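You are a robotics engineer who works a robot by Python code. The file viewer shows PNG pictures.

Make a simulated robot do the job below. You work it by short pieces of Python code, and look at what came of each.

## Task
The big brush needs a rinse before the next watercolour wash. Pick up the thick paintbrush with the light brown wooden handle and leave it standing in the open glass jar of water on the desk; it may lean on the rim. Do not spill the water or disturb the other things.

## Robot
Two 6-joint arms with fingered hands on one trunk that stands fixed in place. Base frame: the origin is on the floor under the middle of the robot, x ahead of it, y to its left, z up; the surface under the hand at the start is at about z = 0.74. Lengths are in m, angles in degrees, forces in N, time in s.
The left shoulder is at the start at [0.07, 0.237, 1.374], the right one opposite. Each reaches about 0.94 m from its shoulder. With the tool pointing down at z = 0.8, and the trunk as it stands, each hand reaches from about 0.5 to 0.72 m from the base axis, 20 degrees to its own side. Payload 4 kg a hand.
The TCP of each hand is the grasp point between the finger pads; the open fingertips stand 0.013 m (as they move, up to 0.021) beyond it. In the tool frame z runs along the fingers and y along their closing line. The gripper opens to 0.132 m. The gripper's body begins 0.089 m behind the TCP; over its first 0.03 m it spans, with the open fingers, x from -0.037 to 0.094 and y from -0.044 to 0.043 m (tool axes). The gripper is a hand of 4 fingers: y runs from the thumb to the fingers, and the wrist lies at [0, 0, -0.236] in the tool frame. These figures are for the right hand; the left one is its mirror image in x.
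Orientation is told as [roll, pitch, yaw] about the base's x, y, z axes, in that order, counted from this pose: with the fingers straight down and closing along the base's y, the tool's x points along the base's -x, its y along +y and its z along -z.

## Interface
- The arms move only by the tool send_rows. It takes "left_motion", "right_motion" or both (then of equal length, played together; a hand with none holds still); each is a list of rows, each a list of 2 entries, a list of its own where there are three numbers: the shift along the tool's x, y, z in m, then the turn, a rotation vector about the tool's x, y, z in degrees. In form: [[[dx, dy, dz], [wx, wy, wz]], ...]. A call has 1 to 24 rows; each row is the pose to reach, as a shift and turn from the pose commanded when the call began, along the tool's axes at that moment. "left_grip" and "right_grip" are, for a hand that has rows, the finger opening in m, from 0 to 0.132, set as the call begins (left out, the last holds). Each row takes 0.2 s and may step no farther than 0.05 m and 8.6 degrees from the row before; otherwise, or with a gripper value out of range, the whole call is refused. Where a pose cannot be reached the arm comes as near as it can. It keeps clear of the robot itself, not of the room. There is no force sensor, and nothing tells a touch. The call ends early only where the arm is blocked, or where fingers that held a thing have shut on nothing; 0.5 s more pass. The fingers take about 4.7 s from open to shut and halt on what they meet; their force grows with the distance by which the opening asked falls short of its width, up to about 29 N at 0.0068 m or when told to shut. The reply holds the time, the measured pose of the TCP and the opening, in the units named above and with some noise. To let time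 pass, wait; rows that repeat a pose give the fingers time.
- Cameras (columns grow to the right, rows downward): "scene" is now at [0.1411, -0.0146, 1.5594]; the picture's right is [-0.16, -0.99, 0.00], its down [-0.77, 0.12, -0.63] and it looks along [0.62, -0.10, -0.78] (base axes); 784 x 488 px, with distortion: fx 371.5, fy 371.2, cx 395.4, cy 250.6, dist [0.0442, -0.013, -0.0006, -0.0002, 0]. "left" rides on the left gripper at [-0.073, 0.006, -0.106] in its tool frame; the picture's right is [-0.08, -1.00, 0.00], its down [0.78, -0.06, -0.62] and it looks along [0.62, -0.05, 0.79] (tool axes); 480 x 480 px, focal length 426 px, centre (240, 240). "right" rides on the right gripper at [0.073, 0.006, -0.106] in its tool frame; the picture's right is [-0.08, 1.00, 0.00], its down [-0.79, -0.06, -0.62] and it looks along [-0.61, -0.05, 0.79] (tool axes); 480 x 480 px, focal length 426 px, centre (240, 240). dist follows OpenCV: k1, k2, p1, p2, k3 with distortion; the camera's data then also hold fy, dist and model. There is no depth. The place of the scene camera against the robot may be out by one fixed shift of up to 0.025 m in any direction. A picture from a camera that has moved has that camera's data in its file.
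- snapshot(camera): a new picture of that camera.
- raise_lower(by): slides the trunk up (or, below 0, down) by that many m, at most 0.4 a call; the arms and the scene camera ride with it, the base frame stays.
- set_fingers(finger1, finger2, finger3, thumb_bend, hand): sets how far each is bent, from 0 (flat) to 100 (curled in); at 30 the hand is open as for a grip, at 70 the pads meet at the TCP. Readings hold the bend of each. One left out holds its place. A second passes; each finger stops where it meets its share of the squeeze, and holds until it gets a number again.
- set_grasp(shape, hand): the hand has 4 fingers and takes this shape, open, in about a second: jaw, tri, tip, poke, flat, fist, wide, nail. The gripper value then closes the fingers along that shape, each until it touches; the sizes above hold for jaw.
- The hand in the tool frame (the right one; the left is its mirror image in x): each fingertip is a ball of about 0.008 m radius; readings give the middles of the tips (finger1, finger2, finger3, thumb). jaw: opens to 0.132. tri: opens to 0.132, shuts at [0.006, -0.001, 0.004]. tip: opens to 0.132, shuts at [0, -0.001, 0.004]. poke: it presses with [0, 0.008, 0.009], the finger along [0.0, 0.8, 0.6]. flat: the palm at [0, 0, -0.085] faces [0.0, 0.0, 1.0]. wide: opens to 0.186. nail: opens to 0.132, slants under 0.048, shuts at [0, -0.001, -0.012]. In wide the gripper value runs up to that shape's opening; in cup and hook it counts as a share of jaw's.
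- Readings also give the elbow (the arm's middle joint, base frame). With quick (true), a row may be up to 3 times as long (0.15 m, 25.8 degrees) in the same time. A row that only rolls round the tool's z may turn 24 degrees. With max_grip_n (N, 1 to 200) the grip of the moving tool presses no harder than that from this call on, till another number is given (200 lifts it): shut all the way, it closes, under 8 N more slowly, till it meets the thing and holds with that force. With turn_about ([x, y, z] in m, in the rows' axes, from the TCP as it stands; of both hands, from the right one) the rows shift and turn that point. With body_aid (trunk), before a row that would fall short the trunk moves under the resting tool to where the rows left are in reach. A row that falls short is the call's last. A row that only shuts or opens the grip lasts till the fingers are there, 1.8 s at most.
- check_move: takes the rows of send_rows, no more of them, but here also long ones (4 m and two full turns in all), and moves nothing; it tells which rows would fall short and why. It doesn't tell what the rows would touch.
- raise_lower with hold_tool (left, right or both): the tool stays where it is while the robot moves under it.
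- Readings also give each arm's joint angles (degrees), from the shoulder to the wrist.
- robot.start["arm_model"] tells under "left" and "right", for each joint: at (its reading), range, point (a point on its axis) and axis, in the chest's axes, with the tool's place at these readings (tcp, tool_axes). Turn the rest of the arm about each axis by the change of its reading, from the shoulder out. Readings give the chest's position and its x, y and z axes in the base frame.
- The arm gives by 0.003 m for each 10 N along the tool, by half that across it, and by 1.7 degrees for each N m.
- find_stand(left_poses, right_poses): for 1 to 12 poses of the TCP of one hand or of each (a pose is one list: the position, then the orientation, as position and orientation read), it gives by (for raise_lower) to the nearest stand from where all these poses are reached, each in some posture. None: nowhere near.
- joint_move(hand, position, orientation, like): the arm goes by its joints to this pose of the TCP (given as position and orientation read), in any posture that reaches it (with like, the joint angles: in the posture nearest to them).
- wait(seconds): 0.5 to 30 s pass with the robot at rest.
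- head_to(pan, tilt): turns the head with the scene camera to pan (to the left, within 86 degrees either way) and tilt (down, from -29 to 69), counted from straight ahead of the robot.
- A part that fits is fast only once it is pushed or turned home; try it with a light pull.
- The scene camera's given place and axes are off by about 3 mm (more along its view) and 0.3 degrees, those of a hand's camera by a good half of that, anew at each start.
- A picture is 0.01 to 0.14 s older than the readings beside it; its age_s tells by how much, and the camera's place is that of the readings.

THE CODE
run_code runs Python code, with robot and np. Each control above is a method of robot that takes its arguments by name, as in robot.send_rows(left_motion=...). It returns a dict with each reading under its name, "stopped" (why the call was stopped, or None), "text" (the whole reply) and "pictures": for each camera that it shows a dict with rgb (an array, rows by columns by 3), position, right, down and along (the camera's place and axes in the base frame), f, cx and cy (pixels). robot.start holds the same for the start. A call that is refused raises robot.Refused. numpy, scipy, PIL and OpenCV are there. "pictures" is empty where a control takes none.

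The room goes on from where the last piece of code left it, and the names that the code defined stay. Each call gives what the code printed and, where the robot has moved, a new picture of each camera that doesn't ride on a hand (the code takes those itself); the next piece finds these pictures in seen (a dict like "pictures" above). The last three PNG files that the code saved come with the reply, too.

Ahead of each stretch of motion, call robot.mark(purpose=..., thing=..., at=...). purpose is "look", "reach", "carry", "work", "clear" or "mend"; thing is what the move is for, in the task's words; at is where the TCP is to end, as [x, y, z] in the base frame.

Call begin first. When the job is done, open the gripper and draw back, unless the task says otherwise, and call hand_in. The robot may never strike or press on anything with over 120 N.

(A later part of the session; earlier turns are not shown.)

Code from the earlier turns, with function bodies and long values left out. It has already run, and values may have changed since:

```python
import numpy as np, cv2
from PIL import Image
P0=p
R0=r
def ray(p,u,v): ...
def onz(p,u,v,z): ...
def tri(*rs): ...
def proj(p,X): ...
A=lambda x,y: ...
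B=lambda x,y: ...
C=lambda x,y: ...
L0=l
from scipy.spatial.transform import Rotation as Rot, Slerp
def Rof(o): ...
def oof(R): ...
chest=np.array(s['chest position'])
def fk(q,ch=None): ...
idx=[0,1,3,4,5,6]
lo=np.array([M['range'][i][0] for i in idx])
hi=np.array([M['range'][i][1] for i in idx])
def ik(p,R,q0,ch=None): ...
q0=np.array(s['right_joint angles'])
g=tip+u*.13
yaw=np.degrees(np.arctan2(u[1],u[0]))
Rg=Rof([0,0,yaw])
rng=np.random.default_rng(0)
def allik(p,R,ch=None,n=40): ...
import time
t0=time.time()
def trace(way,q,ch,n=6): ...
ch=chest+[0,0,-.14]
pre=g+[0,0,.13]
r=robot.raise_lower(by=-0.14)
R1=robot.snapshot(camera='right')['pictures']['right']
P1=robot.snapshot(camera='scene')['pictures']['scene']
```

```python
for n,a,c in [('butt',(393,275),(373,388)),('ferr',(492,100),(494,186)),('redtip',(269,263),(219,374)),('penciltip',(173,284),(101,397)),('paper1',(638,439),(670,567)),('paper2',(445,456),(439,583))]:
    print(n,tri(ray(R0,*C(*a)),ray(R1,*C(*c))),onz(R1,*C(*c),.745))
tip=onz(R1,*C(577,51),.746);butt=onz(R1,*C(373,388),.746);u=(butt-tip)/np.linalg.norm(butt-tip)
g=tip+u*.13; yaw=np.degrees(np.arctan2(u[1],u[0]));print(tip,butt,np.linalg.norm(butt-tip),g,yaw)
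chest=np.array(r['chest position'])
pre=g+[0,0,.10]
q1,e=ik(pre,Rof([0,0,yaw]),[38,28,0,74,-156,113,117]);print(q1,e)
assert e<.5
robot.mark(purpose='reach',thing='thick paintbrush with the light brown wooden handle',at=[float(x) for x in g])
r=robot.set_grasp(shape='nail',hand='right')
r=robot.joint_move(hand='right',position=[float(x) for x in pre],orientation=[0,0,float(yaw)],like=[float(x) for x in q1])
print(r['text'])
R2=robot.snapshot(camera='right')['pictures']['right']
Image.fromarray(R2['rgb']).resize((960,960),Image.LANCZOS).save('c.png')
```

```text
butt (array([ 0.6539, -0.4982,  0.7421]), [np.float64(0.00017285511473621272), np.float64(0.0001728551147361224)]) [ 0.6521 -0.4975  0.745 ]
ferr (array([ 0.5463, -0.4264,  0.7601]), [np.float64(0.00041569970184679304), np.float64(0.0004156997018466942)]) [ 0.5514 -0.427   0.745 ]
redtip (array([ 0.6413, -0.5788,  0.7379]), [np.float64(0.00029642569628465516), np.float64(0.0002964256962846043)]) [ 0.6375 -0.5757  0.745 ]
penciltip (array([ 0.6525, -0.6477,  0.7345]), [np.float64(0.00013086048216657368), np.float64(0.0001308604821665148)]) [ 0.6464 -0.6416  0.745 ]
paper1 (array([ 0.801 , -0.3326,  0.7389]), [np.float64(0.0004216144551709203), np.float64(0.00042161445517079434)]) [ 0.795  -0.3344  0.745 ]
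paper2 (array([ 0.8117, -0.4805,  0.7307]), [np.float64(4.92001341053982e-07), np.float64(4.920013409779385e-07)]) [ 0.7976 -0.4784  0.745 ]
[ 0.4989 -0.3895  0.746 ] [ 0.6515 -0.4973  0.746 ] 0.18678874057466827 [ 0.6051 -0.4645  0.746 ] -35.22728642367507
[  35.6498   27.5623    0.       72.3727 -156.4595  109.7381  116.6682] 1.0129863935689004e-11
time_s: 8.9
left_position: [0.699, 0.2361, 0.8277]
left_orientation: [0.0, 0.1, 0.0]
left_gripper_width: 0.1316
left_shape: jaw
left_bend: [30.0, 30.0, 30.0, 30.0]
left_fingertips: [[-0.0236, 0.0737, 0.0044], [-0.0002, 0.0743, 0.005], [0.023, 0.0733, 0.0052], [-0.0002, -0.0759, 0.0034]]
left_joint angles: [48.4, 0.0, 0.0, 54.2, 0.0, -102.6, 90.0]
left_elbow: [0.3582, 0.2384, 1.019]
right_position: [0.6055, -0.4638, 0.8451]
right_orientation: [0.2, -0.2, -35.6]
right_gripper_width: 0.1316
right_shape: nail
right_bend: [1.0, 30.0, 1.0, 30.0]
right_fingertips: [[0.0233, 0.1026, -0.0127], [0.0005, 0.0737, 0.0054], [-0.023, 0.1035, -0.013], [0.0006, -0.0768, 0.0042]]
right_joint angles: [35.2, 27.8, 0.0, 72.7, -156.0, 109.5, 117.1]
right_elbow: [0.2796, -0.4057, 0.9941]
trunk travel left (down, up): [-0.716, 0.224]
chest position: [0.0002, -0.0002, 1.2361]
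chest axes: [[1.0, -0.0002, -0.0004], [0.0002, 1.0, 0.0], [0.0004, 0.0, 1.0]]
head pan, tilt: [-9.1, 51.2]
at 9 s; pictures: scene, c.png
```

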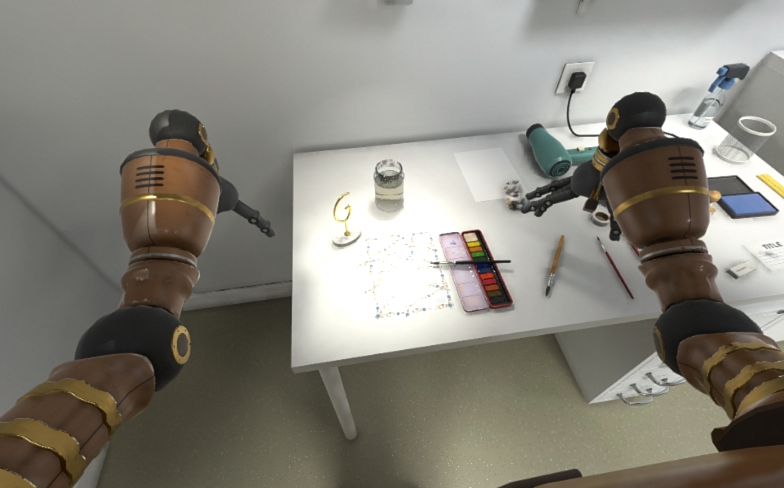

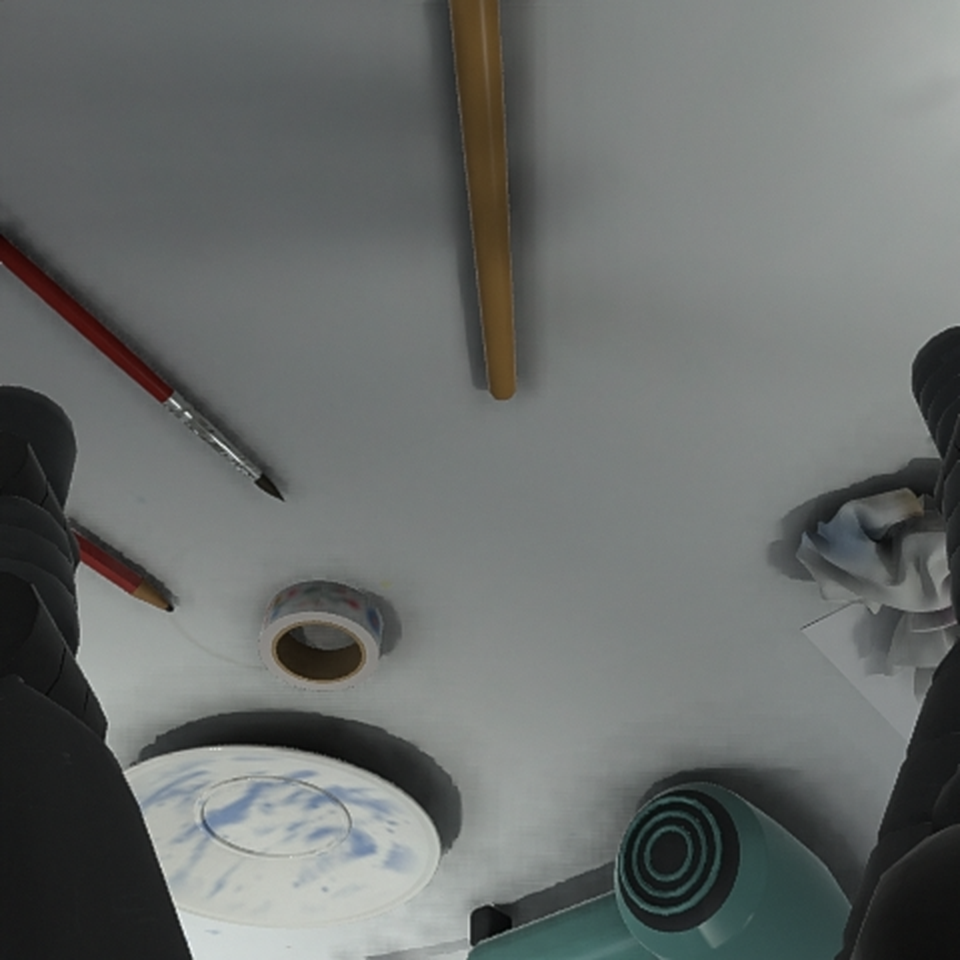

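```python
for n,a,b,c in [('butt',(393,275),(373,388),(503,394)),('redtip',(269,263),(219,374),(285,501)),('penciltip',(173,284),(101,397),(174,610)),('paper2',(445,456),(439,583),(801,629))]:
    print(n,tri(ray(R0,*C(*a)),ray(R1,*C(*b)),ray(R2,*C(*c))),tri(ray(R1,*C(*b)),ray(R2,*C(*c)))[0])
def handle_edges(p,rows):
    a=p['rgb'].astype(float);m=a[...,0]-a[...,2]
    out=[]
    for v in rows:
        w=m[v,200:290];k=np.where(w>w.max()*.4)[0]
        if w.max()>25: out.append((v,200+k[0]-.5,200+k[-1]+.5))
    return out
tp=np.array(r['right_position']);Rt=Rof(r['right_orientation'])
for v,a,b in handle_edges(R2,range(5,200,15)):
    X=onz(R2,(a+b)/2,v,.745)
    print(v,a,b,X,Rt.T@(X-tp),'w',round((b-a)/R2['f']*((X-R2['position'])@R2['along']),4))
```

```text
butt (array([ 0.6564, -0.4989,  0.7375]), [np.float64(0.0005642510370038398), np.float64(0.00022926993804078788), np.float64(0.00038350464744255265)]) [ 0.6574 -0.4992  0.7363]
redtip (array([ 0.6431, -0.5798,  0.7353]), [np.float64(0.000803559027830231), np.float64(0.00018590147611794323), np.float64(0.0009014536540035604)]) [ 0.6437 -0.58    0.735 ]
penciltip (array([ 0.651 , -0.6461,  0.7382]), [np.float64(0.0002388475804842391), np.float64(0.0005566422388509529), np.float64(0.00053850257201445)]) [ 0.6507 -0.6454  0.7388]
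paper2 (array([ 0.8081, -0.4796,  0.7355]), [np.float64(0.00037915152228246005), np.float64(0.0008553849170544091), np.float64(0.0009566246687106427)]) [ 0.8044 -0.4787  0.7388]
5 224.5 249.5 [ 0.5741 -0.4398  0.745 ] [0.0399 0.0009 0.1   ] w 0.0107
20 226.5 249.5 [ 0.5788 -0.4432  0.745 ] [0.0341 0.0009 0.1   ] w 0.01
35 227.5 250.5 [ 0.5837 -0.4467  0.745 ] [0.028  0.0008 0.1   ] w 0.0102
50 229.5 251.5 [ 0.5889 -0.4502  0.745 ] [0.0217 0.001  0.1   ] w 0.01
65 230.5 252.5 [ 0.5943 -0.4541  0.745 ] [0.0151 0.001  0.1001] w 0.0102
80 232.5 252.5 [ 0.5998 -0.4581  0.745 ] [0.0083 0.001  0.1001] w 0.0095
95 233.5 253.5 [ 0.6056 -0.4623  0.745 ] [0.0011 0.001  0.1001] w 0.0097
110 235.5 254.5 [ 0.6119 -0.4664  0.745 ] [-0.0063  0.0012  0.1001] w 0.0094
125 236.5 254.5 [ 0.618  -0.4712  0.745 ] [-0.0141  0.0009  0.1002] w 0.0091
140 238.5 255.5 [ 0.6248 -0.4758  0.745 ] [-0.0223  0.0012  0.1002] w 0.0088
155 240.5 256.5 [ 0.632  -0.4806  0.745 ] [-0.0309  0.0014  0.1002] w 0.0085
170 241.5 256.5 [ 0.6391 -0.486   0.745 ] [-0.0399  0.0011  0.1002] w 0.0082
185 243.5 257.5 [ 0.6469 -0.4913  0.745 ] [-0.0493  0.0014  0.1003] w 0.0078
at 9 s; pictures: none, as the robot has not moved
```

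```python
cmd={'p':pre.copy(),'R':Rof([0,0,yaw])}
def rows_for(poses):
    return [[[float(x) for x in cmd['R'].T@(p-cmd['p'])],[float(x) for x in np.degrees(Rot.from_matrix(cmd['R'].T@R).as_rotvec())]] for p,R in poses]
def go(poses,**kw):
    r=robot.send_rows(right_motion=rows_for(poses),**kw)
    cmd['p'],cmd['R']=poses[-1][0].copy(),poses[-1][1].copy()
    print('stopped',r['stopped'],'| aim',cmd['p'],oof(cmd['R']))
    print('\n'.join(l for l in r['text'].split('\n') if not l.startswith('left') and not l.startswith('chest axes')))
    return r
def line(p1,n,R1=None):
    p0,Ra=cmd['p'],cmd['R'];R1=Ra if R1 is None else R1
    sl=Slerp([0,1],Rot.from_matrix([Ra,R1]))
    return [(p0+(np.array(p1)-p0)*t,sl(t).as_matrix()) for t in np.linspace(0,1,n+1)[1:]]
X=onz(R2,243.5,93,.741);print(X)
g=X+cmd['R'][:,1]*.001
robot.mark(purpose='reach',thing='thick paintbrush with the light brown wooden handle',at=[float(x) for x in g])
r=go(line([g[0],g[1],.765],16),right_grip=.021)
R3=robot.snapshot(camera='right')['pictures']['right']
Image.fromarray(R3['rgb']).resize((960,960),Image.LANCZOS).save('c.png')
```

```text
[ 0.606  -0.4625  0.741 ]
stopped None | aim [ 0.6066 -0.4617  0.765 ] [  0.       0.     -35.2273]
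time_s: 12.5
right_position: [0.6063, -0.4612, 0.7652]
right_orientation: [0.2, -0.2, -35.6]
right_gripper_width: 0.0213
right_shape: nail
right_bend: [2.0, 69.0, 2.0, 53.0]
right_fingertips: [[0.0233, 0.1013, -0.01], [-0.0001, 0.0192, -0.0115], [-0.0234, 0.1014, -0.01], [-0.0003, -0.0209, -0.0118]]
right_joint angles: [32.4, 24.9, 0.0, 64.5, -158.7, 98.7, 114.9]
right_elbow: [0.2715, -0.3896, 0.9791]
right joints allow a turn about the tool's z of: [50.0, -280.0]
trunk travel left (down, up): [-0.716, 0.224]
chest position: [0.0002, -0.0002, 1.2361]
head pan, tilt: [-9.1, 51.2]
at 12 s; pictures: scene, c.png
```

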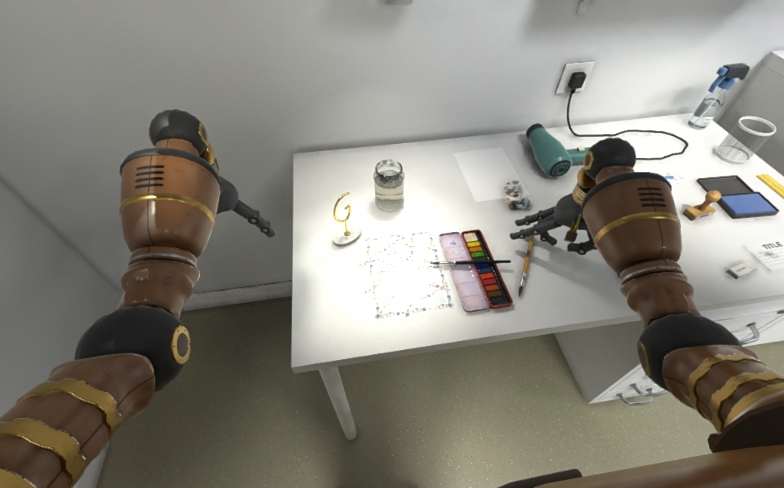

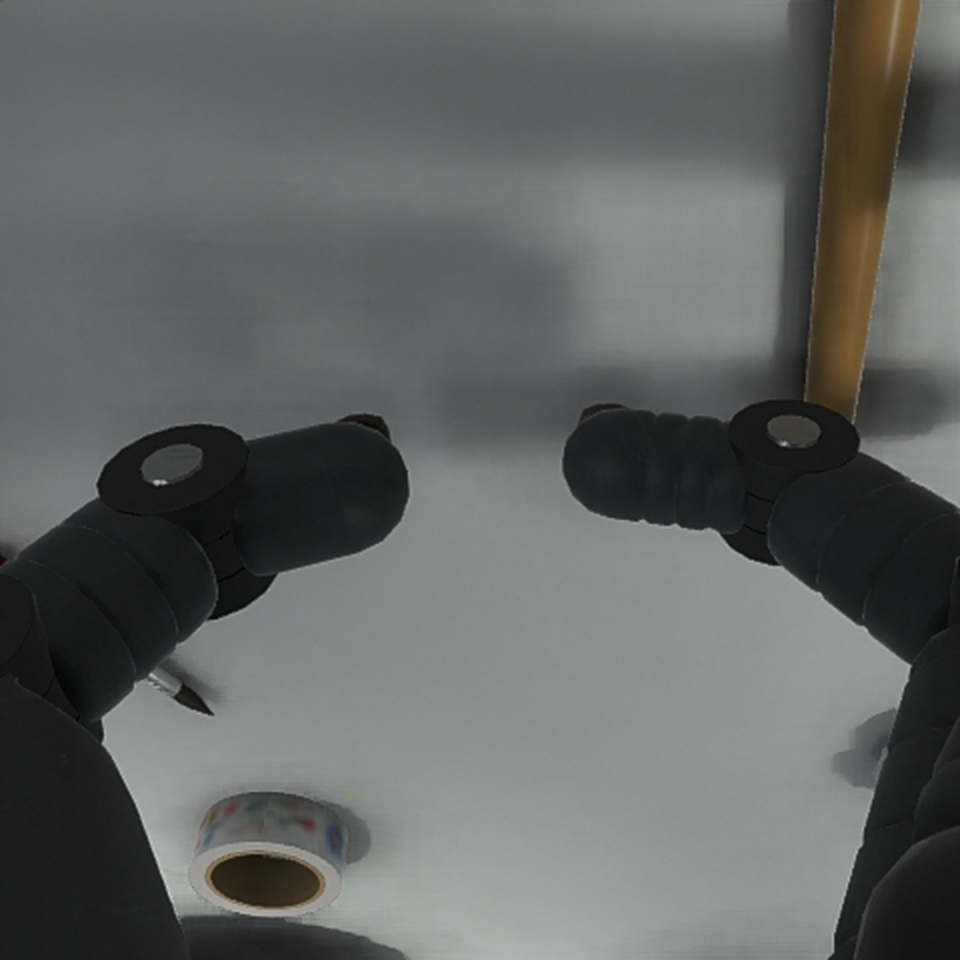

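```python
P3=seen['scene']
R4=robot.snapshot(camera='right')['pictures']['right']
P4=robot.snapshot(camera='scene')['pictures']['scene']
def edges(p,rows,c0=0,c1=480):
    a=p['rgb'].astype(float);m=a[...,0]-a[...,2]
    out=[]
    for v in rows:
        w=m[v,c0:c1];k=np.where(w>w.max()*.4)[0]
        if w.max()>25: out.append((v,c0+k[0]-.5,c0+k[-1]+.5))
    return out
print(edges(R3,range(5,200,30),350,480));print(edges(R4,range(5,200,30),350,480))
for v,a,b in edges(R4,range(5,200,30),350,480):
    X=onz(R4,(a+b)/2,v,.741);print(X,round((b-a)/R4['f']*((X-R4['position'])@R4['along']),4))
print('redtip',tri(ray(R0,*C(269,263)),ray(R1,*C(219,374)),ray(R2,*C(285,501)),ray(R3,*C(215,716))),tri(ray(R2,*C(285,501)),ray(R3,*C(215,716))))
Image.fromarray(P4['rgb']).crop((430,190,610,320)).resize((1260,910),Image.LANCZOS).save('a.png')
Image.fromarray(P1['rgb']).crop((430,190,610,320)).resize((1260,910),Image.LANCZOS).save('b.png')
```

```text
[(5, np.float64(418.5), np.float64(459.5)), (35, np.float64(415.5), np.float64(454.5)), (65, np.float64(412.5), np.float64(449.5)), (95, np.float64(410.5), np.float64(444.5)), (125, np.float64(408.5), np.float64(440.5)), (155, np.float64(406.5), np.float64(435.5)), (185, np.float64(404.5), np.float64(430.5))]
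[(5, np.float64(418.5), np.float64(459.5)), (35, np.float64(415.5), np.float64(454.5)), (65, np.float64(412.5), np.float64(449.5)), (95, np.float64(410.5), np.float64(443.5)), (125, np.float64(408.5), np.float64(440.5)), (155, np.float64(406.5), np.float64(435.5)), (185, np.float64(405.5), np.float64(430.5))]
[ 0.6001 -0.3867  0.741 ] 0.0111
[ 0.6065 -0.3907  0.741 ] 0.0109
[ 0.6134 -0.395   0.741 ] 0.0108
[ 0.6209 -0.3997  0.741 ] 0.0101
[ 0.6295 -0.4044  0.741 ] 0.0102
[ 0.6386 -0.4099  0.741 ] 0.0097
[ 0.6487 -0.4158  0.741 ] 0.0088
redtip (array([ 0.642 , -0.5784,  0.7385]), [np.float64(0.0011252184956827113), np.float64(0.0007234757155094901), np.float64(0.001001033263016683), np.float64(0.0011508333743195495)]) (array([ 0.6411, -0.5751,  0.7419]), [np.float64(0.00012527152182079012), np.float64(0.0001252715218206352)])
at 12 s; pictures: a.png, b.png
```

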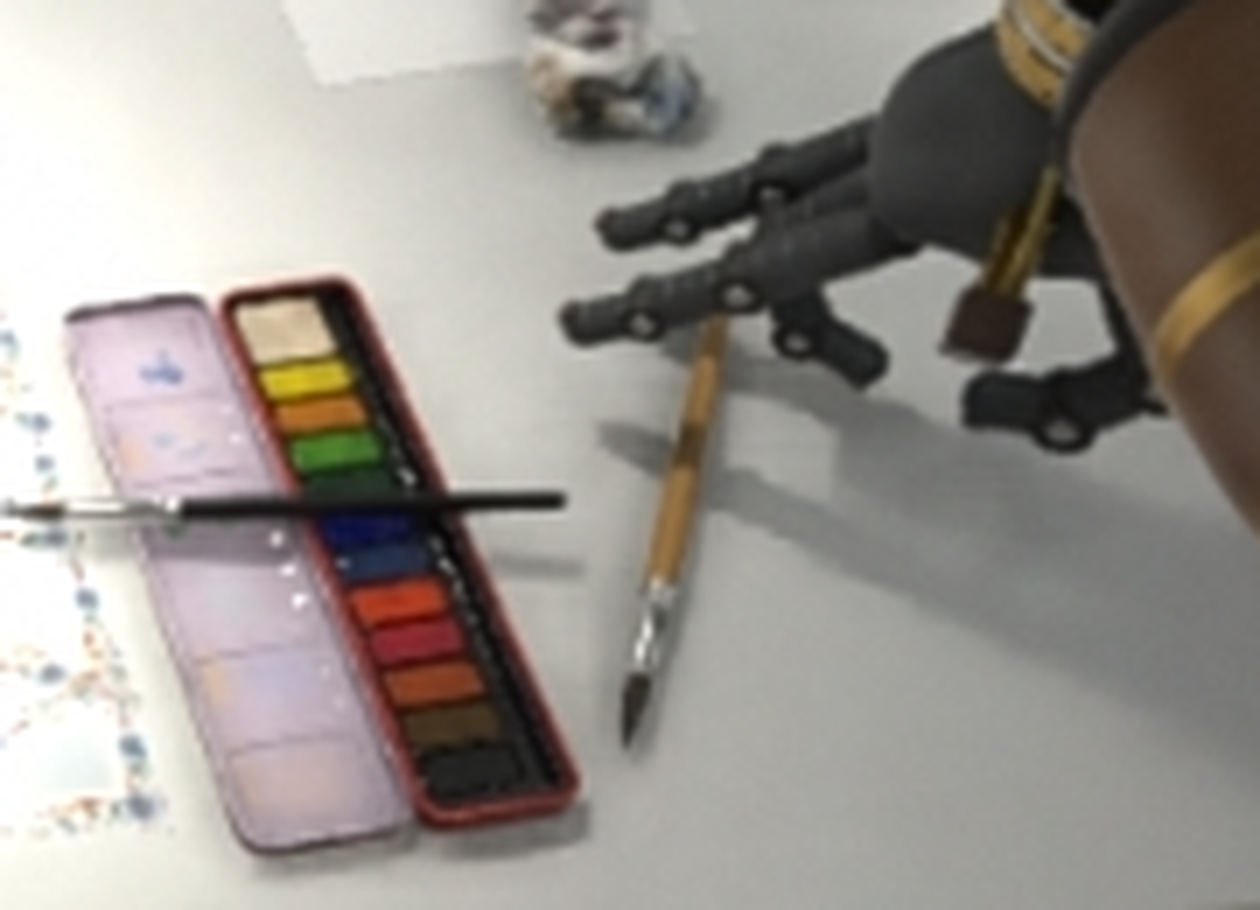

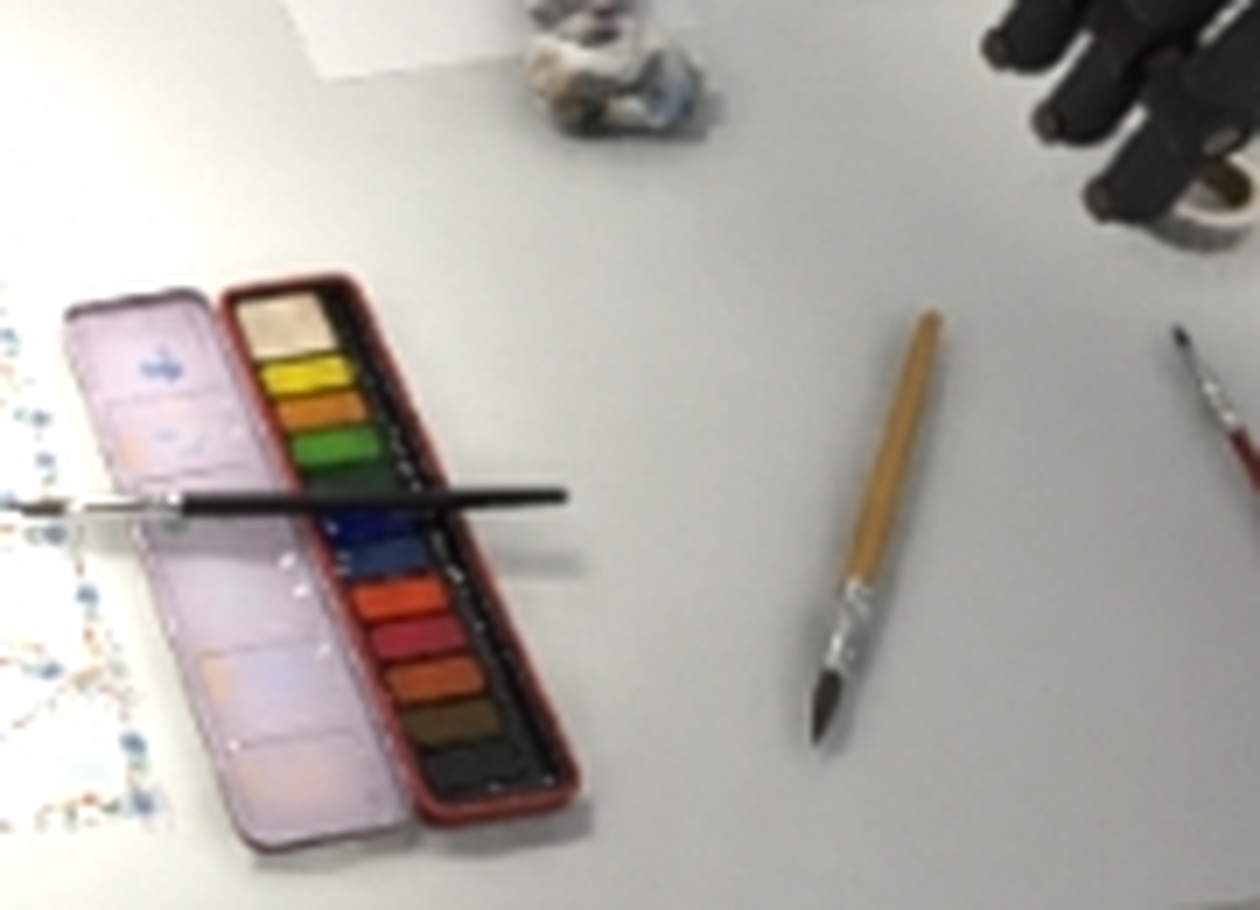

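```python
D=lambda x,y:(430+x/7-.5,190+y/7-.5)
t_old=onz(P1,*D(816,746),.741);t_new=onz(P4,*D(627,746),.741);t_h=onz(R1,*C(577,51),.741)
print(t_old,t_new,t_h)
tip=t_new+(t_h-t_old)
E=np.array([onz(R4,(a+b)/2,v,.741) for v,a,b in edges(R4,range(5,195,5),350,480)])
c=E.mean(0);u=np.linalg.svd(E-c)[2][0];u*=np.sign(u[0]);yaw=np.degrees(np.arctan2(u[1],u[0]))
g=c+u*((tip-c)@u+.13);print('tip',tip,'g',g,yaw)
Rg=Rof([0,0,yaw])
for n,px,z in [('box far right top',(725,440),.75),('box far right base',(725,436),.737),('box mid right',(738,265),.75),('box near right',(758,30),.75),('black butt',(681,265),.757),('tissue near',(470,525),.745),('tissue near2',(555,530),.745)]:
    X=onz(R1,*C(*px),z);print(n,X,Rg.T@(X-g))
print(tri(ray(R0,*C(637,167)),ray(R1,*C(681,265)),ray(P1,*D(566,495))))
```

```text
[ 0.5072 -0.3968  0.741 ] [ 0.517  -0.3416  0.741 ] [ 0.5    -0.3891  0.741 ]
tip [ 0.5098 -0.3338  0.741 ] g [ 0.6218 -0.3999  0.741 ] -30.83382953497115
box far right top [ 0.6967 -0.3115  0.75  ] [-0.0191  0.1143 -0.009 ]
box far right base [ 0.7035 -0.3079  0.737 ] [-0.023   0.1209  0.004 ]
box mid right [ 0.5956 -0.3153  0.75  ] [ 0.0658  0.0592 -0.009 ]
box near right [ 0.4961 -0.3181  0.75  ] [ 0.1498  0.0058 -0.009 ]
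black butt [ 0.5903 -0.3435  0.757 ] [ 0.0559  0.0323 -0.016 ]
tissue near [ 0.751  -0.4549  0.745 ] [-0.1392  0.019  -0.004 ]
tissue near2 [ 0.7589 -0.4046  0.745 ] [-0.1202  0.0662 -0.004 ]
(array([ 0.589 , -0.3442,  0.7658]), [np.float64(0.0013111255236623722), np.float64(0.002665024635317064), np.float64(0.003965070848496637)])
at 12 s; pictures: none, as the robot has not moved
```

```python
chest=np.array(r['chest position']);qn=np.array(r['right_joint angles'])
g=c+u*((tip-c)@u+.143)
Rg=Rof([0,0,yaw+180]);F=np.diag([-1.,-1,1])
qa,e=ik(g,Rg,qn-[0,0,0,0,0,0,180]);print(qa,e)
for fy,pt in [(10,-70),(20,-70),(10,-85),(20,-85)]:
    print(fy,pt)
    Rf=Rof([0,pt,fy])@F
    trace([(g+[0,0,.06],Rg),(np.array([.89,-.11,1.02]),Rf),(np.array([.885,-.11,.875]),Rf)],qa,chest,4)
acc=np.mean([robot.snapshot(camera='scene')['pictures']['scene']['rgb'].astype(float) for _ in range(4)],0).astype(np.uint8)
Image.fromarray(acc).crop((355,150,425,220)).resize((980,980),Image.BICUBIC).save('a.png')
Image.fromarray(P0['rgb']).crop((355,190,425,260)).resize((980,980),Image.BICUBIC).save('b.png')
```

```text
[  35.4235   18.1082    0.       58.466  -164.       94.822   -68.4478] 4.728276432987323
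10 -70
   [  35.   14.    0.   78. -164.   95.  -71.] 16.4 [ 0.3  -0.32  0.97] [ 0.62 -0.35  1.08]
   [  36.    8.    0.   81. -164.   82.  -80.] 31.0 [ 0.3  -0.29  0.97] [ 0.62 -0.3   1.1 ]
   [  39.    1.    0.   77. -164.   63.  -93.] 35.9 [ 0.32 -0.24  0.98] [ 0.64 -0.25  1.1 ]
   [  45.   -6.    0.   64. -164.   40. -108.] 23.4 [ 0.34 -0.2   1.01] [ 0.68 -0.18  1.09]
   [  43.   -6.    0.   61. -164.   35. -109.] 20.4 [ 0.34 -0.2   1.  ] [ 0.67 -0.17  1.06]
   [  42.   -7.    0.   58. -164.   30. -110.] 16.9 [ 0.33 -0.19  0.99] [ 0.67 -0.17  1.02]
   [  41.   -7.    0.   53. -164.   25. -111.] 12.9 [ 0.33 -0.19  0.99] [ 0.67 -0.16  0.99]
   [  41.   -7.    0.   47. -164.   19. -112.] 8.3 [ 0.33 -0.19  0.99] [ 0.67 -0.16  0.95]
20 -70
   [  35.   14.    0.   78. -164.   95.  -73.] 10.1 [ 0.3  -0.32  0.97] [ 0.62 -0.35  1.08]
   [  36.    8.    0.   81. -164.   82.  -83.] 16.8 [ 0.31 -0.29  0.97] [ 0.62 -0.3   1.1 ]
   [  40.    1.    0.   77. -164.   64.  -97.] 13.2 [ 0.32 -0.24  0.98] [ 0.64 -0.24  1.1 ]
   [  46.   -5.    0.   63. -160.   43. -114.] 0.0 [ 0.35 -0.2   1.01] [ 0.68 -0.19  1.1 ]
   [  45.   -5.    0.   61. -158.   39. -117.] 0.0 [ 0.34 -0.2   1.  ] [ 0.68 -0.19  1.06]
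   [  43.   -5.    0.   57. -155.   35. -121.] 0.0 [ 0.34 -0.2   1.  ] [ 0.68 -0.19  1.03]
   [  43.   -5.    0.   52. -150.   30. -126.] 0.0 [ 0.34 -0.21  1.  ] [ 0.68 -0.19  0.99]
   [  43.   -5.    0.   45. -143.   25. -134.] 0.0 [ 0.34 -0.21  1.  ] [ 0.68 -0.19  0.96]
10 -85
   [  33.   14.    0.   82. -164.   92.  -70.] 15.9 [ 0.28 -0.33  0.96] [ 0.61 -0.34  1.08]
   [  31.    8.    0.   86. -164.   74.  -80.] 30.8 [ 0.28 -0.29  0.95] [ 0.6  -0.3   1.08]
   [  33.    0.    0.   81. -164.   49.  -95.] 31.4 [ 0.29 -0.24  0.95] [ 0.62 -0.24  1.06]
   [  40.   -9.    0.   64. -164.   20. -112.] 5.5 [ 0.32 -0.18  0.99] [ 0.66 -0.16  1.04]
   [  39.   -9.    0.   60. -164.   15. -113.] 1.1 [ 0.32 -0.18  0.98] [ 0.66 -0.15  1.  ]
   [  38.   -9.    0.   55. -156.   10. -121.] 0.0 [ 0.31 -0.18  0.98] [ 0.66 -0.15  0.97]
   [  39.   -8.    0.   48. -122.    5. -155.] 0.0 [ 0.32 -0.19  0.98] [ 0.65 -0.15  0.93]
   [  39.   -8.    0.   44. -105.    4. -172.] 9.6 [ 0.32 -0.19  0.98] [ 0.65 -0.15  0.91]
20 -85
   [  33.   14.    0.   82. -164.   92.  -71.] 8.4 [ 0.28 -0.32  0.96] [ 0.61 -0.34  1.07]
   [  32.    8.    0.   86. -164.   74.  -82.] 14.5 [ 0.28 -0.29  0.95] [ 0.6  -0.29  1.08]
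   [  33.   -0.    0.   81. -164.   51.  -97.] 6.2 [ 0.29 -0.24  0.95] [ 0.62 -0.24  1.06]
   [  41.   -5.    0.   62. -139.   26. -133.] 0.0 [ 0.33 -0.21  0.99] [ 0.67 -0.19  1.04]
   [  40.   -5.    0.   58. -131.   22. -142.] 0.0 [ 0.33 -0.21  0.99] [ 0.67 -0.19  1.  ]
   [  40.   -5.    0.   52. -117.   19. -157.] 0.0 [ 0.32 -0.21  0.98] [ 0.67 -0.19  0.97]
   [  40.   -4.    0.   46. -103.   17. -172.] 2.6 [ 0.33 -0.21  0.98] [ 0.66 -0.19  0.94]
   [  40.   -5.    0.   44. -103.   16. -172.] 14.8 [ 0.32 -0.21  0.98] [ 0.66 -0.19  0.92]
at 12 s; pictures: a.png, b.png
```

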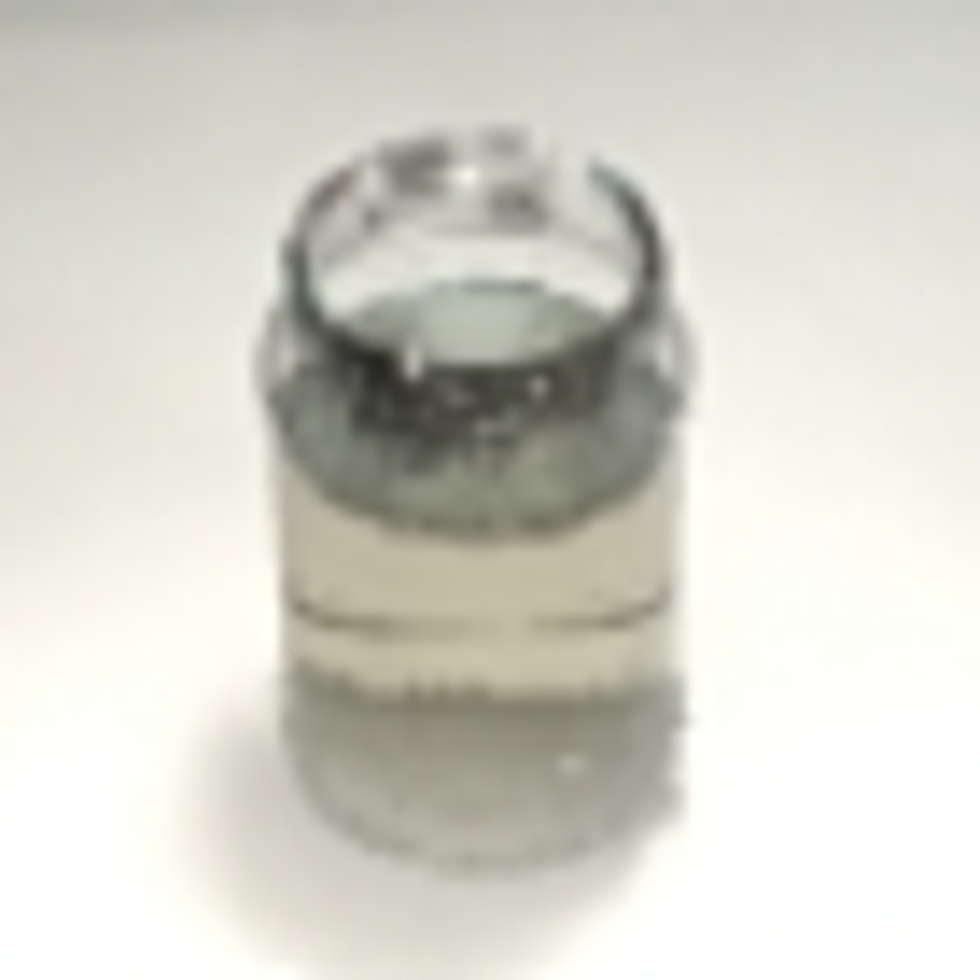

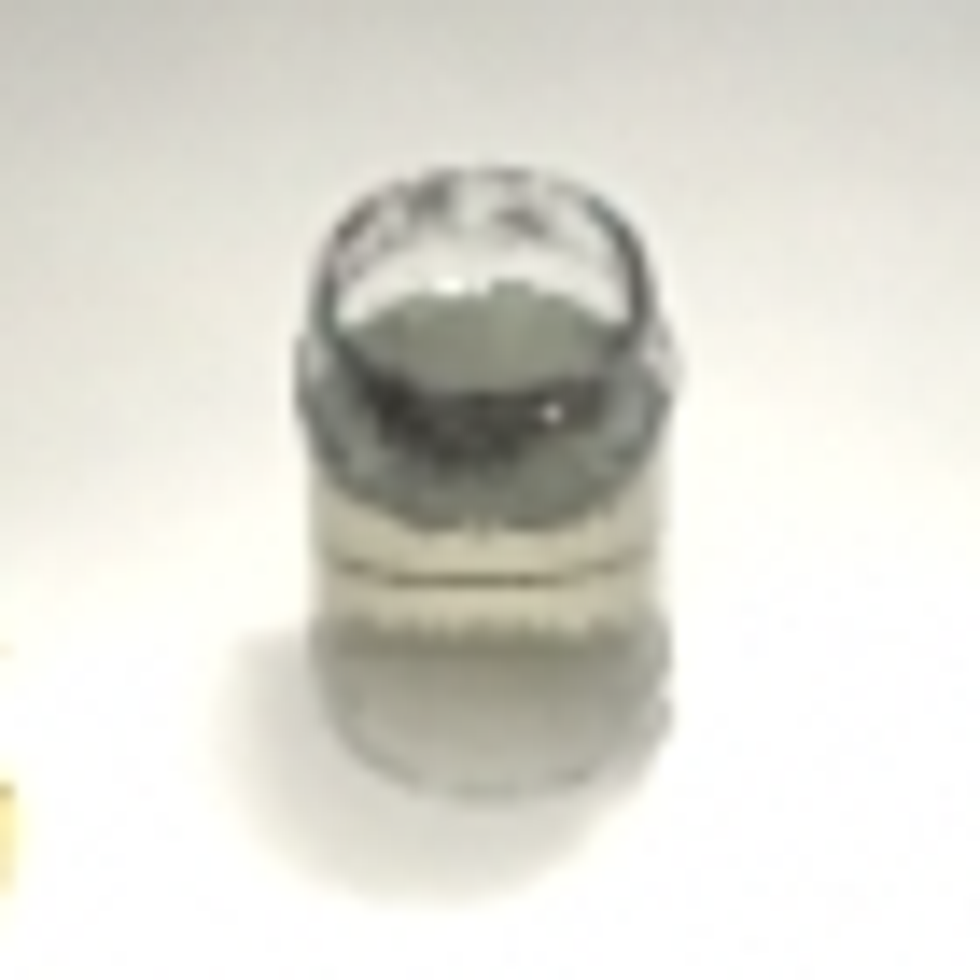

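```python
for th in (-8,0,4,6,8,12):
    Rl=Rg@Rot.from_euler('y',th,degrees=True).as_matrix()
    print(th,Rl[:,2].round(2),[ (lambda a:(a[0].round(1),round(a[1],1)))(ik(g+[0,0,h],Rl,qa)) for h in (-.008,.06)])
# scene camera shift from common points
pts=[(np.array([0.6431,-0.5798,0.7375]),A(594,289),(1197/2-.5,474/2-.5)),(np.array([0.651,-0.6461,0.739]),A(752,245),(1245/2-.5,460/2-.5)),(onz(R1,*C(670,567),.736),None,D(321,80)),(onz(R1,*C(577,51),.742),A(263,686),D(816,746)),(onz(R1,*C(660,762),.736),None,(907/2-.5,304/2-.5))]
for X,a,b in pts:
    print(X,onz(P1,*b,X[2])-X, None if a is None else onz(P0,*a,X[2])-X)
J4=lambda x,y:(355+x/14-.5,150+y/14-.5)
J0=lambda x,y:(355+x/14-.5,190+y/14-.5)
for P,J,fb,bl,br,rc,rl,rr in [(P4,J4,(483,875),(280,720),(688,720),(477,255),(285,255),(668,255)),(P0,J0,(490,800),(308,660),(672,660),(482,290),(310,290),(655,290))]:
    f_=onz(P,*J(*fb),.736);l_=onz(P,*J(*bl),.736);r_=onz(P,*J(*br),.736);rad=np.linalg.norm(l_-r_)/2
    d=(f_-P['position'])[:2];d/=np.linalg.norm(d);cen=f_[:2]+d*rad
    o,dd=ray(P,*J(*rc));X=o+dd*(cen[0]-o[0])/dd[0]
    print('rad',rad,'centre',cen,'rim',X,'rim dia',np.linalg.norm(onz(P,*J(*rl),X[2])-onz(P,*J(*rr),X[2])))
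```

```text
-8 [-0.12  0.07 -0.99] [(array([  43.5,   17.5,    0. ,   42.9, -164. ,   95.2,  -71.8]), np.float64(3.4)), (array([  43.6,   18.6,    0. ,   54. , -163.6,  106.4,  -69.5]), np.float64(0.0))]
0 [ 0.  0. -1.] [(array([  35.4,   18. ,    0. ,   57.2, -164. ,   93.5,  -68.7]), np.float64(5.2)), (array([  36.7,   19. ,    0. ,   66.2, -164. ,  103.9,  -66.9]), np.float64(1.4))]
4 [ 0.06 -0.04 -1.  ] [(array([  31.9,   18.3,    0. ,   62.8, -164. ,   91.7,  -67.5]), np.float64(7.4)), (array([  33.6,   19.4,    0. ,   71.3, -164. ,  102. ,  -65.7]), np.float64(3.5))]
6 [ 0.09 -0.05 -0.99] [(array([  30.3,   18.5,    0. ,   65.3, -164. ,   90.7,  -67. ]), np.float64(8.7)), (array([  32.1,   19.7,    0. ,   73.7, -164. ,  100.9,  -65.2]), np.float64(4.8))]
8 [ 0.12 -0.07 -0.99] [(array([  28.7,   18.7,    0. ,   67.6, -164. ,   89.5,  -66.5]), np.float64(10.2)), (array([  30.6,   19.9,    0. ,   75.9, -164. ,   99.7,  -64.7]), np.float64(6.2))]
12 [ 0.18 -0.11 -0.98] [(array([  25.7,   19.1,    0. ,   71.8, -164. ,   86.9,  -65.6]), np.float64(13.5)), (array([  27.7,   20.4,    0. ,   80. , -164. ,   97.1,  -63.7]), np.float64(9.3))]
[ 0.6431 -0.5798  0.7375] [ 0.0057 -0.0091  0.    ] [ 0.0057 -0.0048  0.    ]
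[ 0.651  -0.6461  0.739 ] [ 0.0086 -0.0088  0.    ] [ 0.0072 -0.0067  0.    ]
[ 0.8039 -0.3323  0.736 ] [ 0.0133 -0.0042  0.    ] None
[ 0.4998 -0.3892  0.742 ] [ 0.0069 -0.0071  0.    ] [ 0.0059 -0.0048  0.    ]
[ 1.0168 -0.3276  0.736 ] [ 0.0166 -0.0043  0.    ] None
rad 0.03861144616445698 centre [ 0.8528 -0.111 ] rim [ 0.8528 -0.112   0.8475] rim dia 0.06589798299214417
rad 0.0381321196339478 centre [ 0.8504 -0.11  ] rim [ 0.8504 -0.1104  0.8448] rim dia 0.06663439141062034
at 12 s; pictures: none, as the robot has not moved
```

```python
tp=np.array(r['right_position']);Rt=Rof(r['right_orientation'])
def tool_pt(p,px,x,tp,Rt):
    o,d=ray(p,*px);o=Rt.T@(o-tp);d=Rt.T@d
    return o+d*(x-o[0])/d[0]
for n,px,x in [('thumb nail',(378,415),.003),('finger nail',(590,405),.003),('thumb knuckle',(172,465),.012),('finger knuckle',(795,432),.010)]:
    print(n,tool_pt(R3,C(*px),x,tp,Rt))
def smooth(t): return t*t*(3-2*t)
def turn_path(Rend,pend,n=24):
    p0=cmd['p'];y0=oof(cmd['R'])[2];y1=yaw+180
    lean=Rot.from_matrix(Rend@Rof([0,0,y1]).T).as_rotvec()
    out=[]
    w=np.r_[.3,.7,np.ones(n-3),.6];w=np.cumsum(w)/w.sum()
    for k,t in enumerate(np.linspace(0,1,n+1)[1:]):
        p=p0+(pend-p0)*smooth(t);p[2]+=.035*min(1,np.sin(np.pi*t)*2.2)
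        out.append((p,Rot.from_rotvec(lean*smooth(t)).as_matrix()@Rof([0,0,y0+(y1-y0)*w[k]])))
    return out
for th,ro in [(0,0),(0,1),(0,2),(-4,1),(-4,1.5),(-6,1),(-6,1.5),(-6,2),(-6,3)]:
    Rl=Rg@Rot.from_euler('xy',[ro,th],degrees=True).as_matrix()
    q,e=ik(g+[0,0,-.008],Rl,qa)
    path=turn_path(Rl,np.array([g[0],g[1],.765]))
    ck=robot.check_move(right_motion=rows_for(path[1::2]+[(g+[0,0,-.008],Rl)]))
    print(th,ro,Rl[:,2].round(3),q.round(1),round(e,1),'|',ck['text'][:400])
```

```text
thumb nail [ 0.003  -0.0159  0.0026]
finger nail [0.003  0.016  0.0017]
thumb knuckle [ 0.012  -0.0384 -0.0198]
finger knuckle [ 0.01    0.0394 -0.018 ]
0 0 [ 0.  0. -1.] [  35.4   18.     0.    57.2 -164.    93.5  -68.7] 5.2 | right hand would fall short: row 12, 13 (row 12: joint 4, 6 at its end (1 is at the shoulder); short by 0.008 m and 121.0 degrees; another posture of the arm reaches the last pose; with body_aid the robot looks for a place from which the rows are in reach)
right fingertips at the last pose, as now bent (base frame): [[0.601, -0.505, 0.743], [0.623, -0.423, 0.744], [0.561, -0.481, 0.743], [0.644, -
0 1 [ 0.009  0.015 -1.   ] [  35.4   17.9    0.    57.2 -164.    93.3  -68.7] 1.9 | right hand would fall short: row 12, 13 (row 12: joint 4, 6 at its end (1 is at the shoulder); short by 0.008 m and 120.0 degrees; another posture of the arm reaches the last pose; with body_aid the robot looks for a place from which the rows are in reach)
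right fingertips at the last pose, as now bent (base frame): [[0.601, -0.505, 0.741], [0.623, -0.423, 0.744], [0.561, -0.482, 0.741], [0.644, -
0 2 [ 0.018  0.03  -0.999] [  35.3   18.1    0.    57.3 -163.4   93.1  -68.7] 0.0 | right hand would fall short: row 12, 13 (row 12: joint 4, 6 at its end (1 is at the shoulder); short by 0.007 m and 120.0 degrees; another posture of the arm reaches the last pose; with body_aid the robot looks for a place from which the rows are in reach)
right fingertips at the last pose, as now bent (base frame): [[0.601, -0.505, 0.739], [0.623, -0.423, 0.743], [0.561, -0.482, 0.739], [0.643, -
-4 1 [-0.051  0.051 -0.997] [  39.3   17.7    0.    50.5 -164.    94.6  -70.1] 0.5 | right hand would fall short: row 12, 13 (row 12: joint 4 at its end (1 is at the shoulder); short by 0.01 m and 155.0 degrees; another posture of the arm reaches the last pose; with body_aid the robot looks for a place from which the rows are in reach)
right fingertips at the last pose, as now bent (base frame): [[0.601, -0.505, 0.74], [0.624, -0.423, 0.744], [0.562, -0.482, 0.743], [0.644, -0.389
-4 1.5 [-0.046  0.058 -0.997] [  39.2   17.8    0.    50.6 -163.5   94.5  -70.2] 0.0 | right hand would fall short: row 12, 13 (row 12: joint 4 at its end (1 is at the shoulder); short by 0.01 m and 153.0 degrees; another posture of the arm reaches the last pose; with body_aid the robot looks for a place from which the rows are in reach)
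right fingertips at the last pose, as now bent (base frame): [[0.601, -0.505, 0.739], [0.624, -0.423, 0.743], [0.562, -0.482, 0.742], [0.644, -0.38
-6 1 [-0.081  0.069 -0.994] [  41.5   17.6    0.    46.7 -164.    94.9  -71. ] 0.1 | right hand would fall short: row 12, 13 (row 12: joint 4 at its end (1 is at the shoulder); short by 0.01 m and 164.0 degrees; another posture of the arm reaches the last pose; with body_aid the robot looks for a place from which the rows are in reach)
right fingertips at the last pose, as now bent (base frame): [[0.601, -0.506, 0.739], [0.624, -0.424, 0.744], [0.562, -0.482, 0.744], [0.645, -0.38
-6 1.5 [-0.076  0.076 -0.994] [  41.3   17.8    0.    46.9 -163.4   94.8  -71. ] 0.0 | right hand would fall short: row 12, 13 (row 12: joint 4 at its end (1 is at the shoulder); short by 0.01 m and 164.0 degrees; another posture of the arm reaches the last pose; with body_aid the robot looks for a place from which the rows are in reach)
right fingertips at the last pose, as now bent (base frame): [[0.601, -0.506, 0.738], [0.624, -0.424, 0.743], [0.562, -0.482, 0.743], [0.645, -0.38
-6 2 [-0.072  0.084 -0.994] [  41.1   18.     0.    47.1 -162.7   94.7  -71. ] 0.0 | right hand would fall short: row 12, 13 (row 12: joint 4 at its end (1 is at the shoulder); short by 0.01 m and 161.0 degrees; another posture of the arm reaches the last pose; with body_aid the robot looks for a place from which the rows are in reach)
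right fingertips at the last pose, as now bent (base frame): [[0.601, -0.506, 0.737], [0.624, -0.424, 0.743], [0.562, -0.482, 0.742], [0.645, -0.39
-6 3 [-0.063  0.098 -0.993] [  40.8   18.3    0.    47.5 -161.4   94.5  -71.1] 0.0 | right hand would fall short: row 12, 13 (row 12: joint 4 at its end (1 is at the shoulder); short by 0.01 m and 158.0 degrees; another posture of the arm reaches the last pose; with body_aid the robot looks for a place from which the rows are in reach)
right fingertips at the last pose, as now bent (base frame): [[0.601, -0.506, 0.735], [0.624, -0.424, 0.743], [0.562, -0.482, 0.74], [0.644, -0.39,
at 12 s; pictures: scene
```

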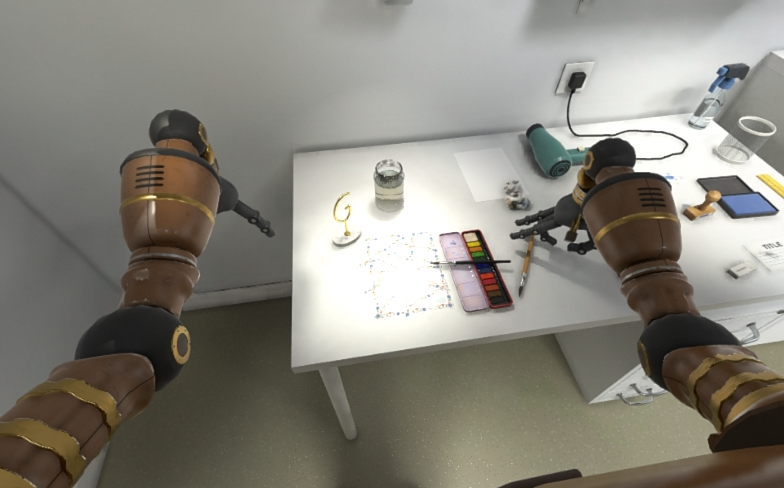

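```python
def rows_for(poses):
    out=[];prev=np.zeros(3)
    for p,R in poses:
        w=Rot.from_matrix(cmd['R'].T@R).as_rotvec();a=np.linalg.norm(w)
        if a>1e-6:
            w2=w/a*(a-2*np.pi)
            if np.linalg.norm(w2-prev)<np.linalg.norm(w-prev): w=w2
        prev=w
        out.append([[float(x) for x in cmd['R'].T@(p-cmd['p'])],[float(x) for x in np.degrees(w)]])
    return out
for th,ro in [(0,0),(0,1),(0,1.5),(0,2),(0,3),(0,5)]:
    Rl=Rg@Rot.from_euler('xy',[ro,th],degrees=True).as_matrix()
    path=turn_path(Rl,np.array([g[0],g[1],.765]))
    ck=robot.check_move(right_motion=rows_for(path[1::2]+[(g+[0,0,-.008],Rl)]))
    print(th,ro,'|',ck['text'][:700])
Rl=Rg@Rot.from_euler('x',1.8,degrees=True).as_matrix()
path=turn_path(Rl,np.array([g[0],g[1],.765]));q=qn
for p_,R_ in path:
    q,e=ik(p_,R_,q);print(p_.round(3),oof(R_).round(1),q.round(0),round(e,1),(p_+R_@[.023,.101,-.002]).round(3))
```

```text
0 0 | right hand would fall short: row 13 (row 13: joint 4 at its end (1 is at the shoulder); short by 0.022 m and 1.0 degrees; another posture of the arm reaches the last pose; with body_aid the robot looks for a place from which the rows are in reach)
right fingertips at the last pose, as now bent (base frame): [[0.601, -0.505, 0.743], [0.623, -0.423, 0.744], [0.561, -0.481, 0.743], [0.644, -0.388, 0.745]]
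0 1 | every row is in reach
right fingertips at the last pose, as now bent (base frame): [[0.601, -0.505, 0.741], [0.623, -0.423, 0.744], [0.561, -0.482, 0.741], [0.644, -0.389, 0.745]]
0 1.5 | every row is in reach
right fingertips at the last pose, as now bent (base frame): [[0.601, -0.505, 0.74], [0.623, -0.423, 0.743], [0.561, -0.482, 0.74], [0.643, -0.389, 0.746]]
0 2 | every row is in reach
right fingertips at the last pose, as now bent (base frame): [[0.601, -0.505, 0.739], [0.623, -0.423, 0.743], [0.561, -0.482, 0.739], [0.643, -0.389, 0.746]]
0 3 | every row is in reach
right fingertips at the last pose, as now bent (base frame): [[0.601, -0.505, 0.738], [0.623, -0.423, 0.743], [0.561, -0.482, 0.738], [0.643, -0.389, 0.746]]
0 5 | every row is in reach
right fingertips at the last pose, as now bent (base frame): [[0.601, -0.505, 0.734], [0.623, -0.424, 0.742], [0.561, -0.482, 0.734], [0.643, -0.389, 0.747]]
[ 0.607 -0.461  0.775] [  0.    0.  -32.8] [  33.   25.    0.   65. -159.  100.  112.] 0.0 [ 0.642 -0.364  0.777]
[ 0.607 -0.461  0.785] [  0.   -0.  -27.1] [  33.   25.    0.   66. -159.  101.  107.] 0.0 [ 0.633 -0.36   0.787]
[ 0.608 -0.459  0.794] [  0.1  -0.  -18.9] [  34.   25.    0.   67. -158.  103.   99.] 0.0 [ 0.619 -0.356  0.797]
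[ 0.609 -0.458  0.8  ] [  0.1  -0.  -10.8] [  34.   25.    0.   68. -158.  103.   91.] 0.0 [ 0.605 -0.354  0.802]
[ 0.61  -0.455  0.8  ] [ 0.2 -0.1 -2.6] [  34.   25.    0.   68. -159.  103.   83.] 0.0 [ 0.591 -0.354  0.802]
[ 0.611 -0.453  0.8  ] [ 0.2 -0.2  5.6] [  34.   25.    0.   68. -159.  103.   75.] 0.0 [ 0.578 -0.355  0.802]
[ 0.612 -0.45   0.8  ] [ 0.3 -0.3 13.7] [  34.   25.    0.   68. -159.  103.   67.] 0.0 [ 0.566 -0.358  0.802]
[ 0.613 -0.447  0.8  ] [ 0.3 -0.4 21.9] [  34.   24.    0.   68. -159.  103.   59.] 0.0 [ 0.554 -0.362  0.802]
[ 0.615 -0.444  0.8  ] [ 0.3 -0.5 30. ] [  34.   24.    0.   68. -159.  103.   51.] 0.0 [ 0.544 -0.368  0.802]
[ 0.616 -0.441  0.8  ] [ 0.2 -0.6 38.2] [  35.   23.    0.   68. -160.  103.   43.] 0.0 [ 0.536 -0.376  0.802]
[ 0.618 -0.438  0.8  ] [ 0.2 -0.8 46.4] [  35.   23.    0.   68. -160.  103.   35.] 0.0 [ 0.529 -0.385  0.802]
[ 0.62  -0.434  0.8  ] [ 0.1 -0.9 54.5] [  35.   23.    0.   67. -160.  103.   27.] 0.0 [ 0.524 -0.394  0.802]
[ 0.621 -0.431  0.8  ] [-0.1 -1.  62.7] [  35.   22.    0.   67. -160.  103.   19.] 0.0 [ 0.521 -0.405  0.801]
[ 0.623 -0.427  0.8  ] [-0.2 -1.1 70.8] [  35.   22.    0.   67. -161.  103.   11.] 0.0 [ 0.52  -0.416  0.801]
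[ 0.625 -0.424  0.8  ] [-0.4 -1.2 79. ] [  35.   22.    0.   67. -161.  103.    3.] 0.0 [ 0.521 -0.427  0.801]
[ 0.626 -0.421  0.8  ] [-0.6 -1.2 87.2] [  36.   21.    0.   67. -161.  103.   -5.] 0.0 [ 0.524 -0.439  0.8  ]
[ 0.628 -0.418  0.8  ] [-0.8 -1.2 95.3] [  36.   21.    0.   67. -161.  103.  -13.] 0.0 [ 0.529 -0.45   0.8  ]
[ 0.629 -0.415  0.8  ] [ -1.1  -1.1 103.5] [  36.   21.    0.   67. -161.  103.  -21.] 0.0 [ 0.536 -0.461  0.8  ]
[ 0.63  -0.413  0.8  ] [ -1.3  -1.  111.6] [  36.   20.    0.   67. -162.  103.  -29.] 0.0 [ 0.545 -0.471  0.799]
[ 0.631 -0.411  0.8  ] [ -1.5  -0.8 119.8] [  36.   20.    0.   67. -162.  103.  -37.] 0.0 [ 0.555 -0.481  0.799]
[ 0.632 -0.409  0.794] [ -1.6  -0.6 128. ] [  36.   20.    0.   66. -162.  102.  -46.] 0.0 [ 0.566 -0.489  0.793]
[ 0.632 -0.408  0.785] [ -1.7  -0.4 136.1] [  36.   19.    0.   65. -162.  101.  -54.] 0.0 [ 0.579 -0.496  0.784]
[ 0.633 -0.407  0.775] [ -1.8  -0.2 144.3] [  36.   19.    0.   64. -163.  100.  -62.] 0.0 [ 0.592 -0.502  0.774]
[ 0.633 -0.407  0.765] [ -1.8   0.  149.2] [  35.   19.    0.   62. -163.   98.  -68.] 0.0 [ 0.601 -0.505  0.764]
at 12 s; pictures: scene
```

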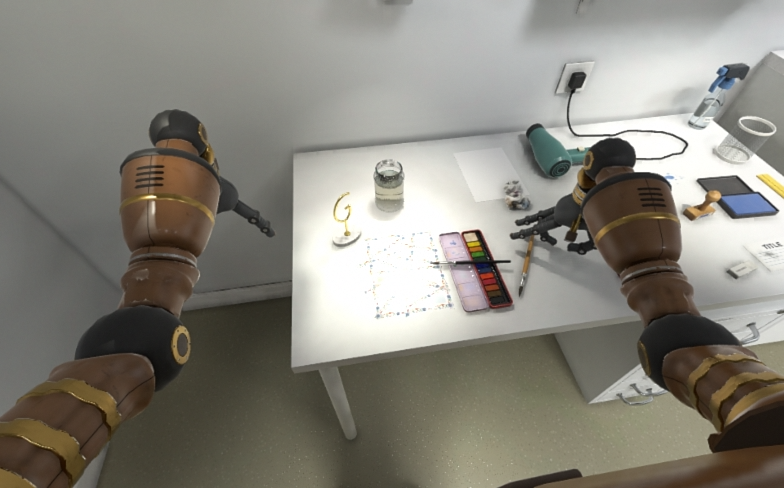

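```python
Rl=Rg@Rot.from_euler('x',1.3,degrees=True).as_matrix()
robot.mark(purpose='mend',thing='thick paintbrush with the light brown wooden handle',at=[float(x) for x in g])
r=go(turn_path(Rl,np.array([g[0],g[1],.762])))
R5=robot.snapshot(camera='right')['pictures']['right'];r5=r
Image.fromarray(R5['rgb']).resize((960,960),Image.LANCZOS).save('c.png')
```

```text
stopped None | aim [ 0.6329 -0.4065  0.762 ] [ -1.3      0.     149.1662]
time_s: 17.7
right_position: [0.6323, -0.4064, 0.7621]
right_orientation: [-1.5, -0.3, 149.3]
right_gripper_width: 0.0214
right_shape: nail
right_bend: [2.0, 69.0, 2.0, 53.0]
right_fingertips: [[0.0233, 0.1013, -0.01], [-0.0001, 0.0192, -0.0115], [-0.0234, 0.1014, -0.01], [-0.0003, -0.0209, -0.0118]]
right_joint angles: [35.8, 18.4, 0.0, 61.6, -163.6, 98.3, -67.9]
right_elbow: [0.2967, -0.3508, 0.9783]
right joints allow a turn about the tool's z of: [240.0, -100.0]
trunk travel left (down, up): [-0.716, 0.224]
chest position: [0.0004, -0.0006, 1.2361]
head pan, tilt: [-9.1, 51.2]
at 18 s; pictures: scene, c.png
```

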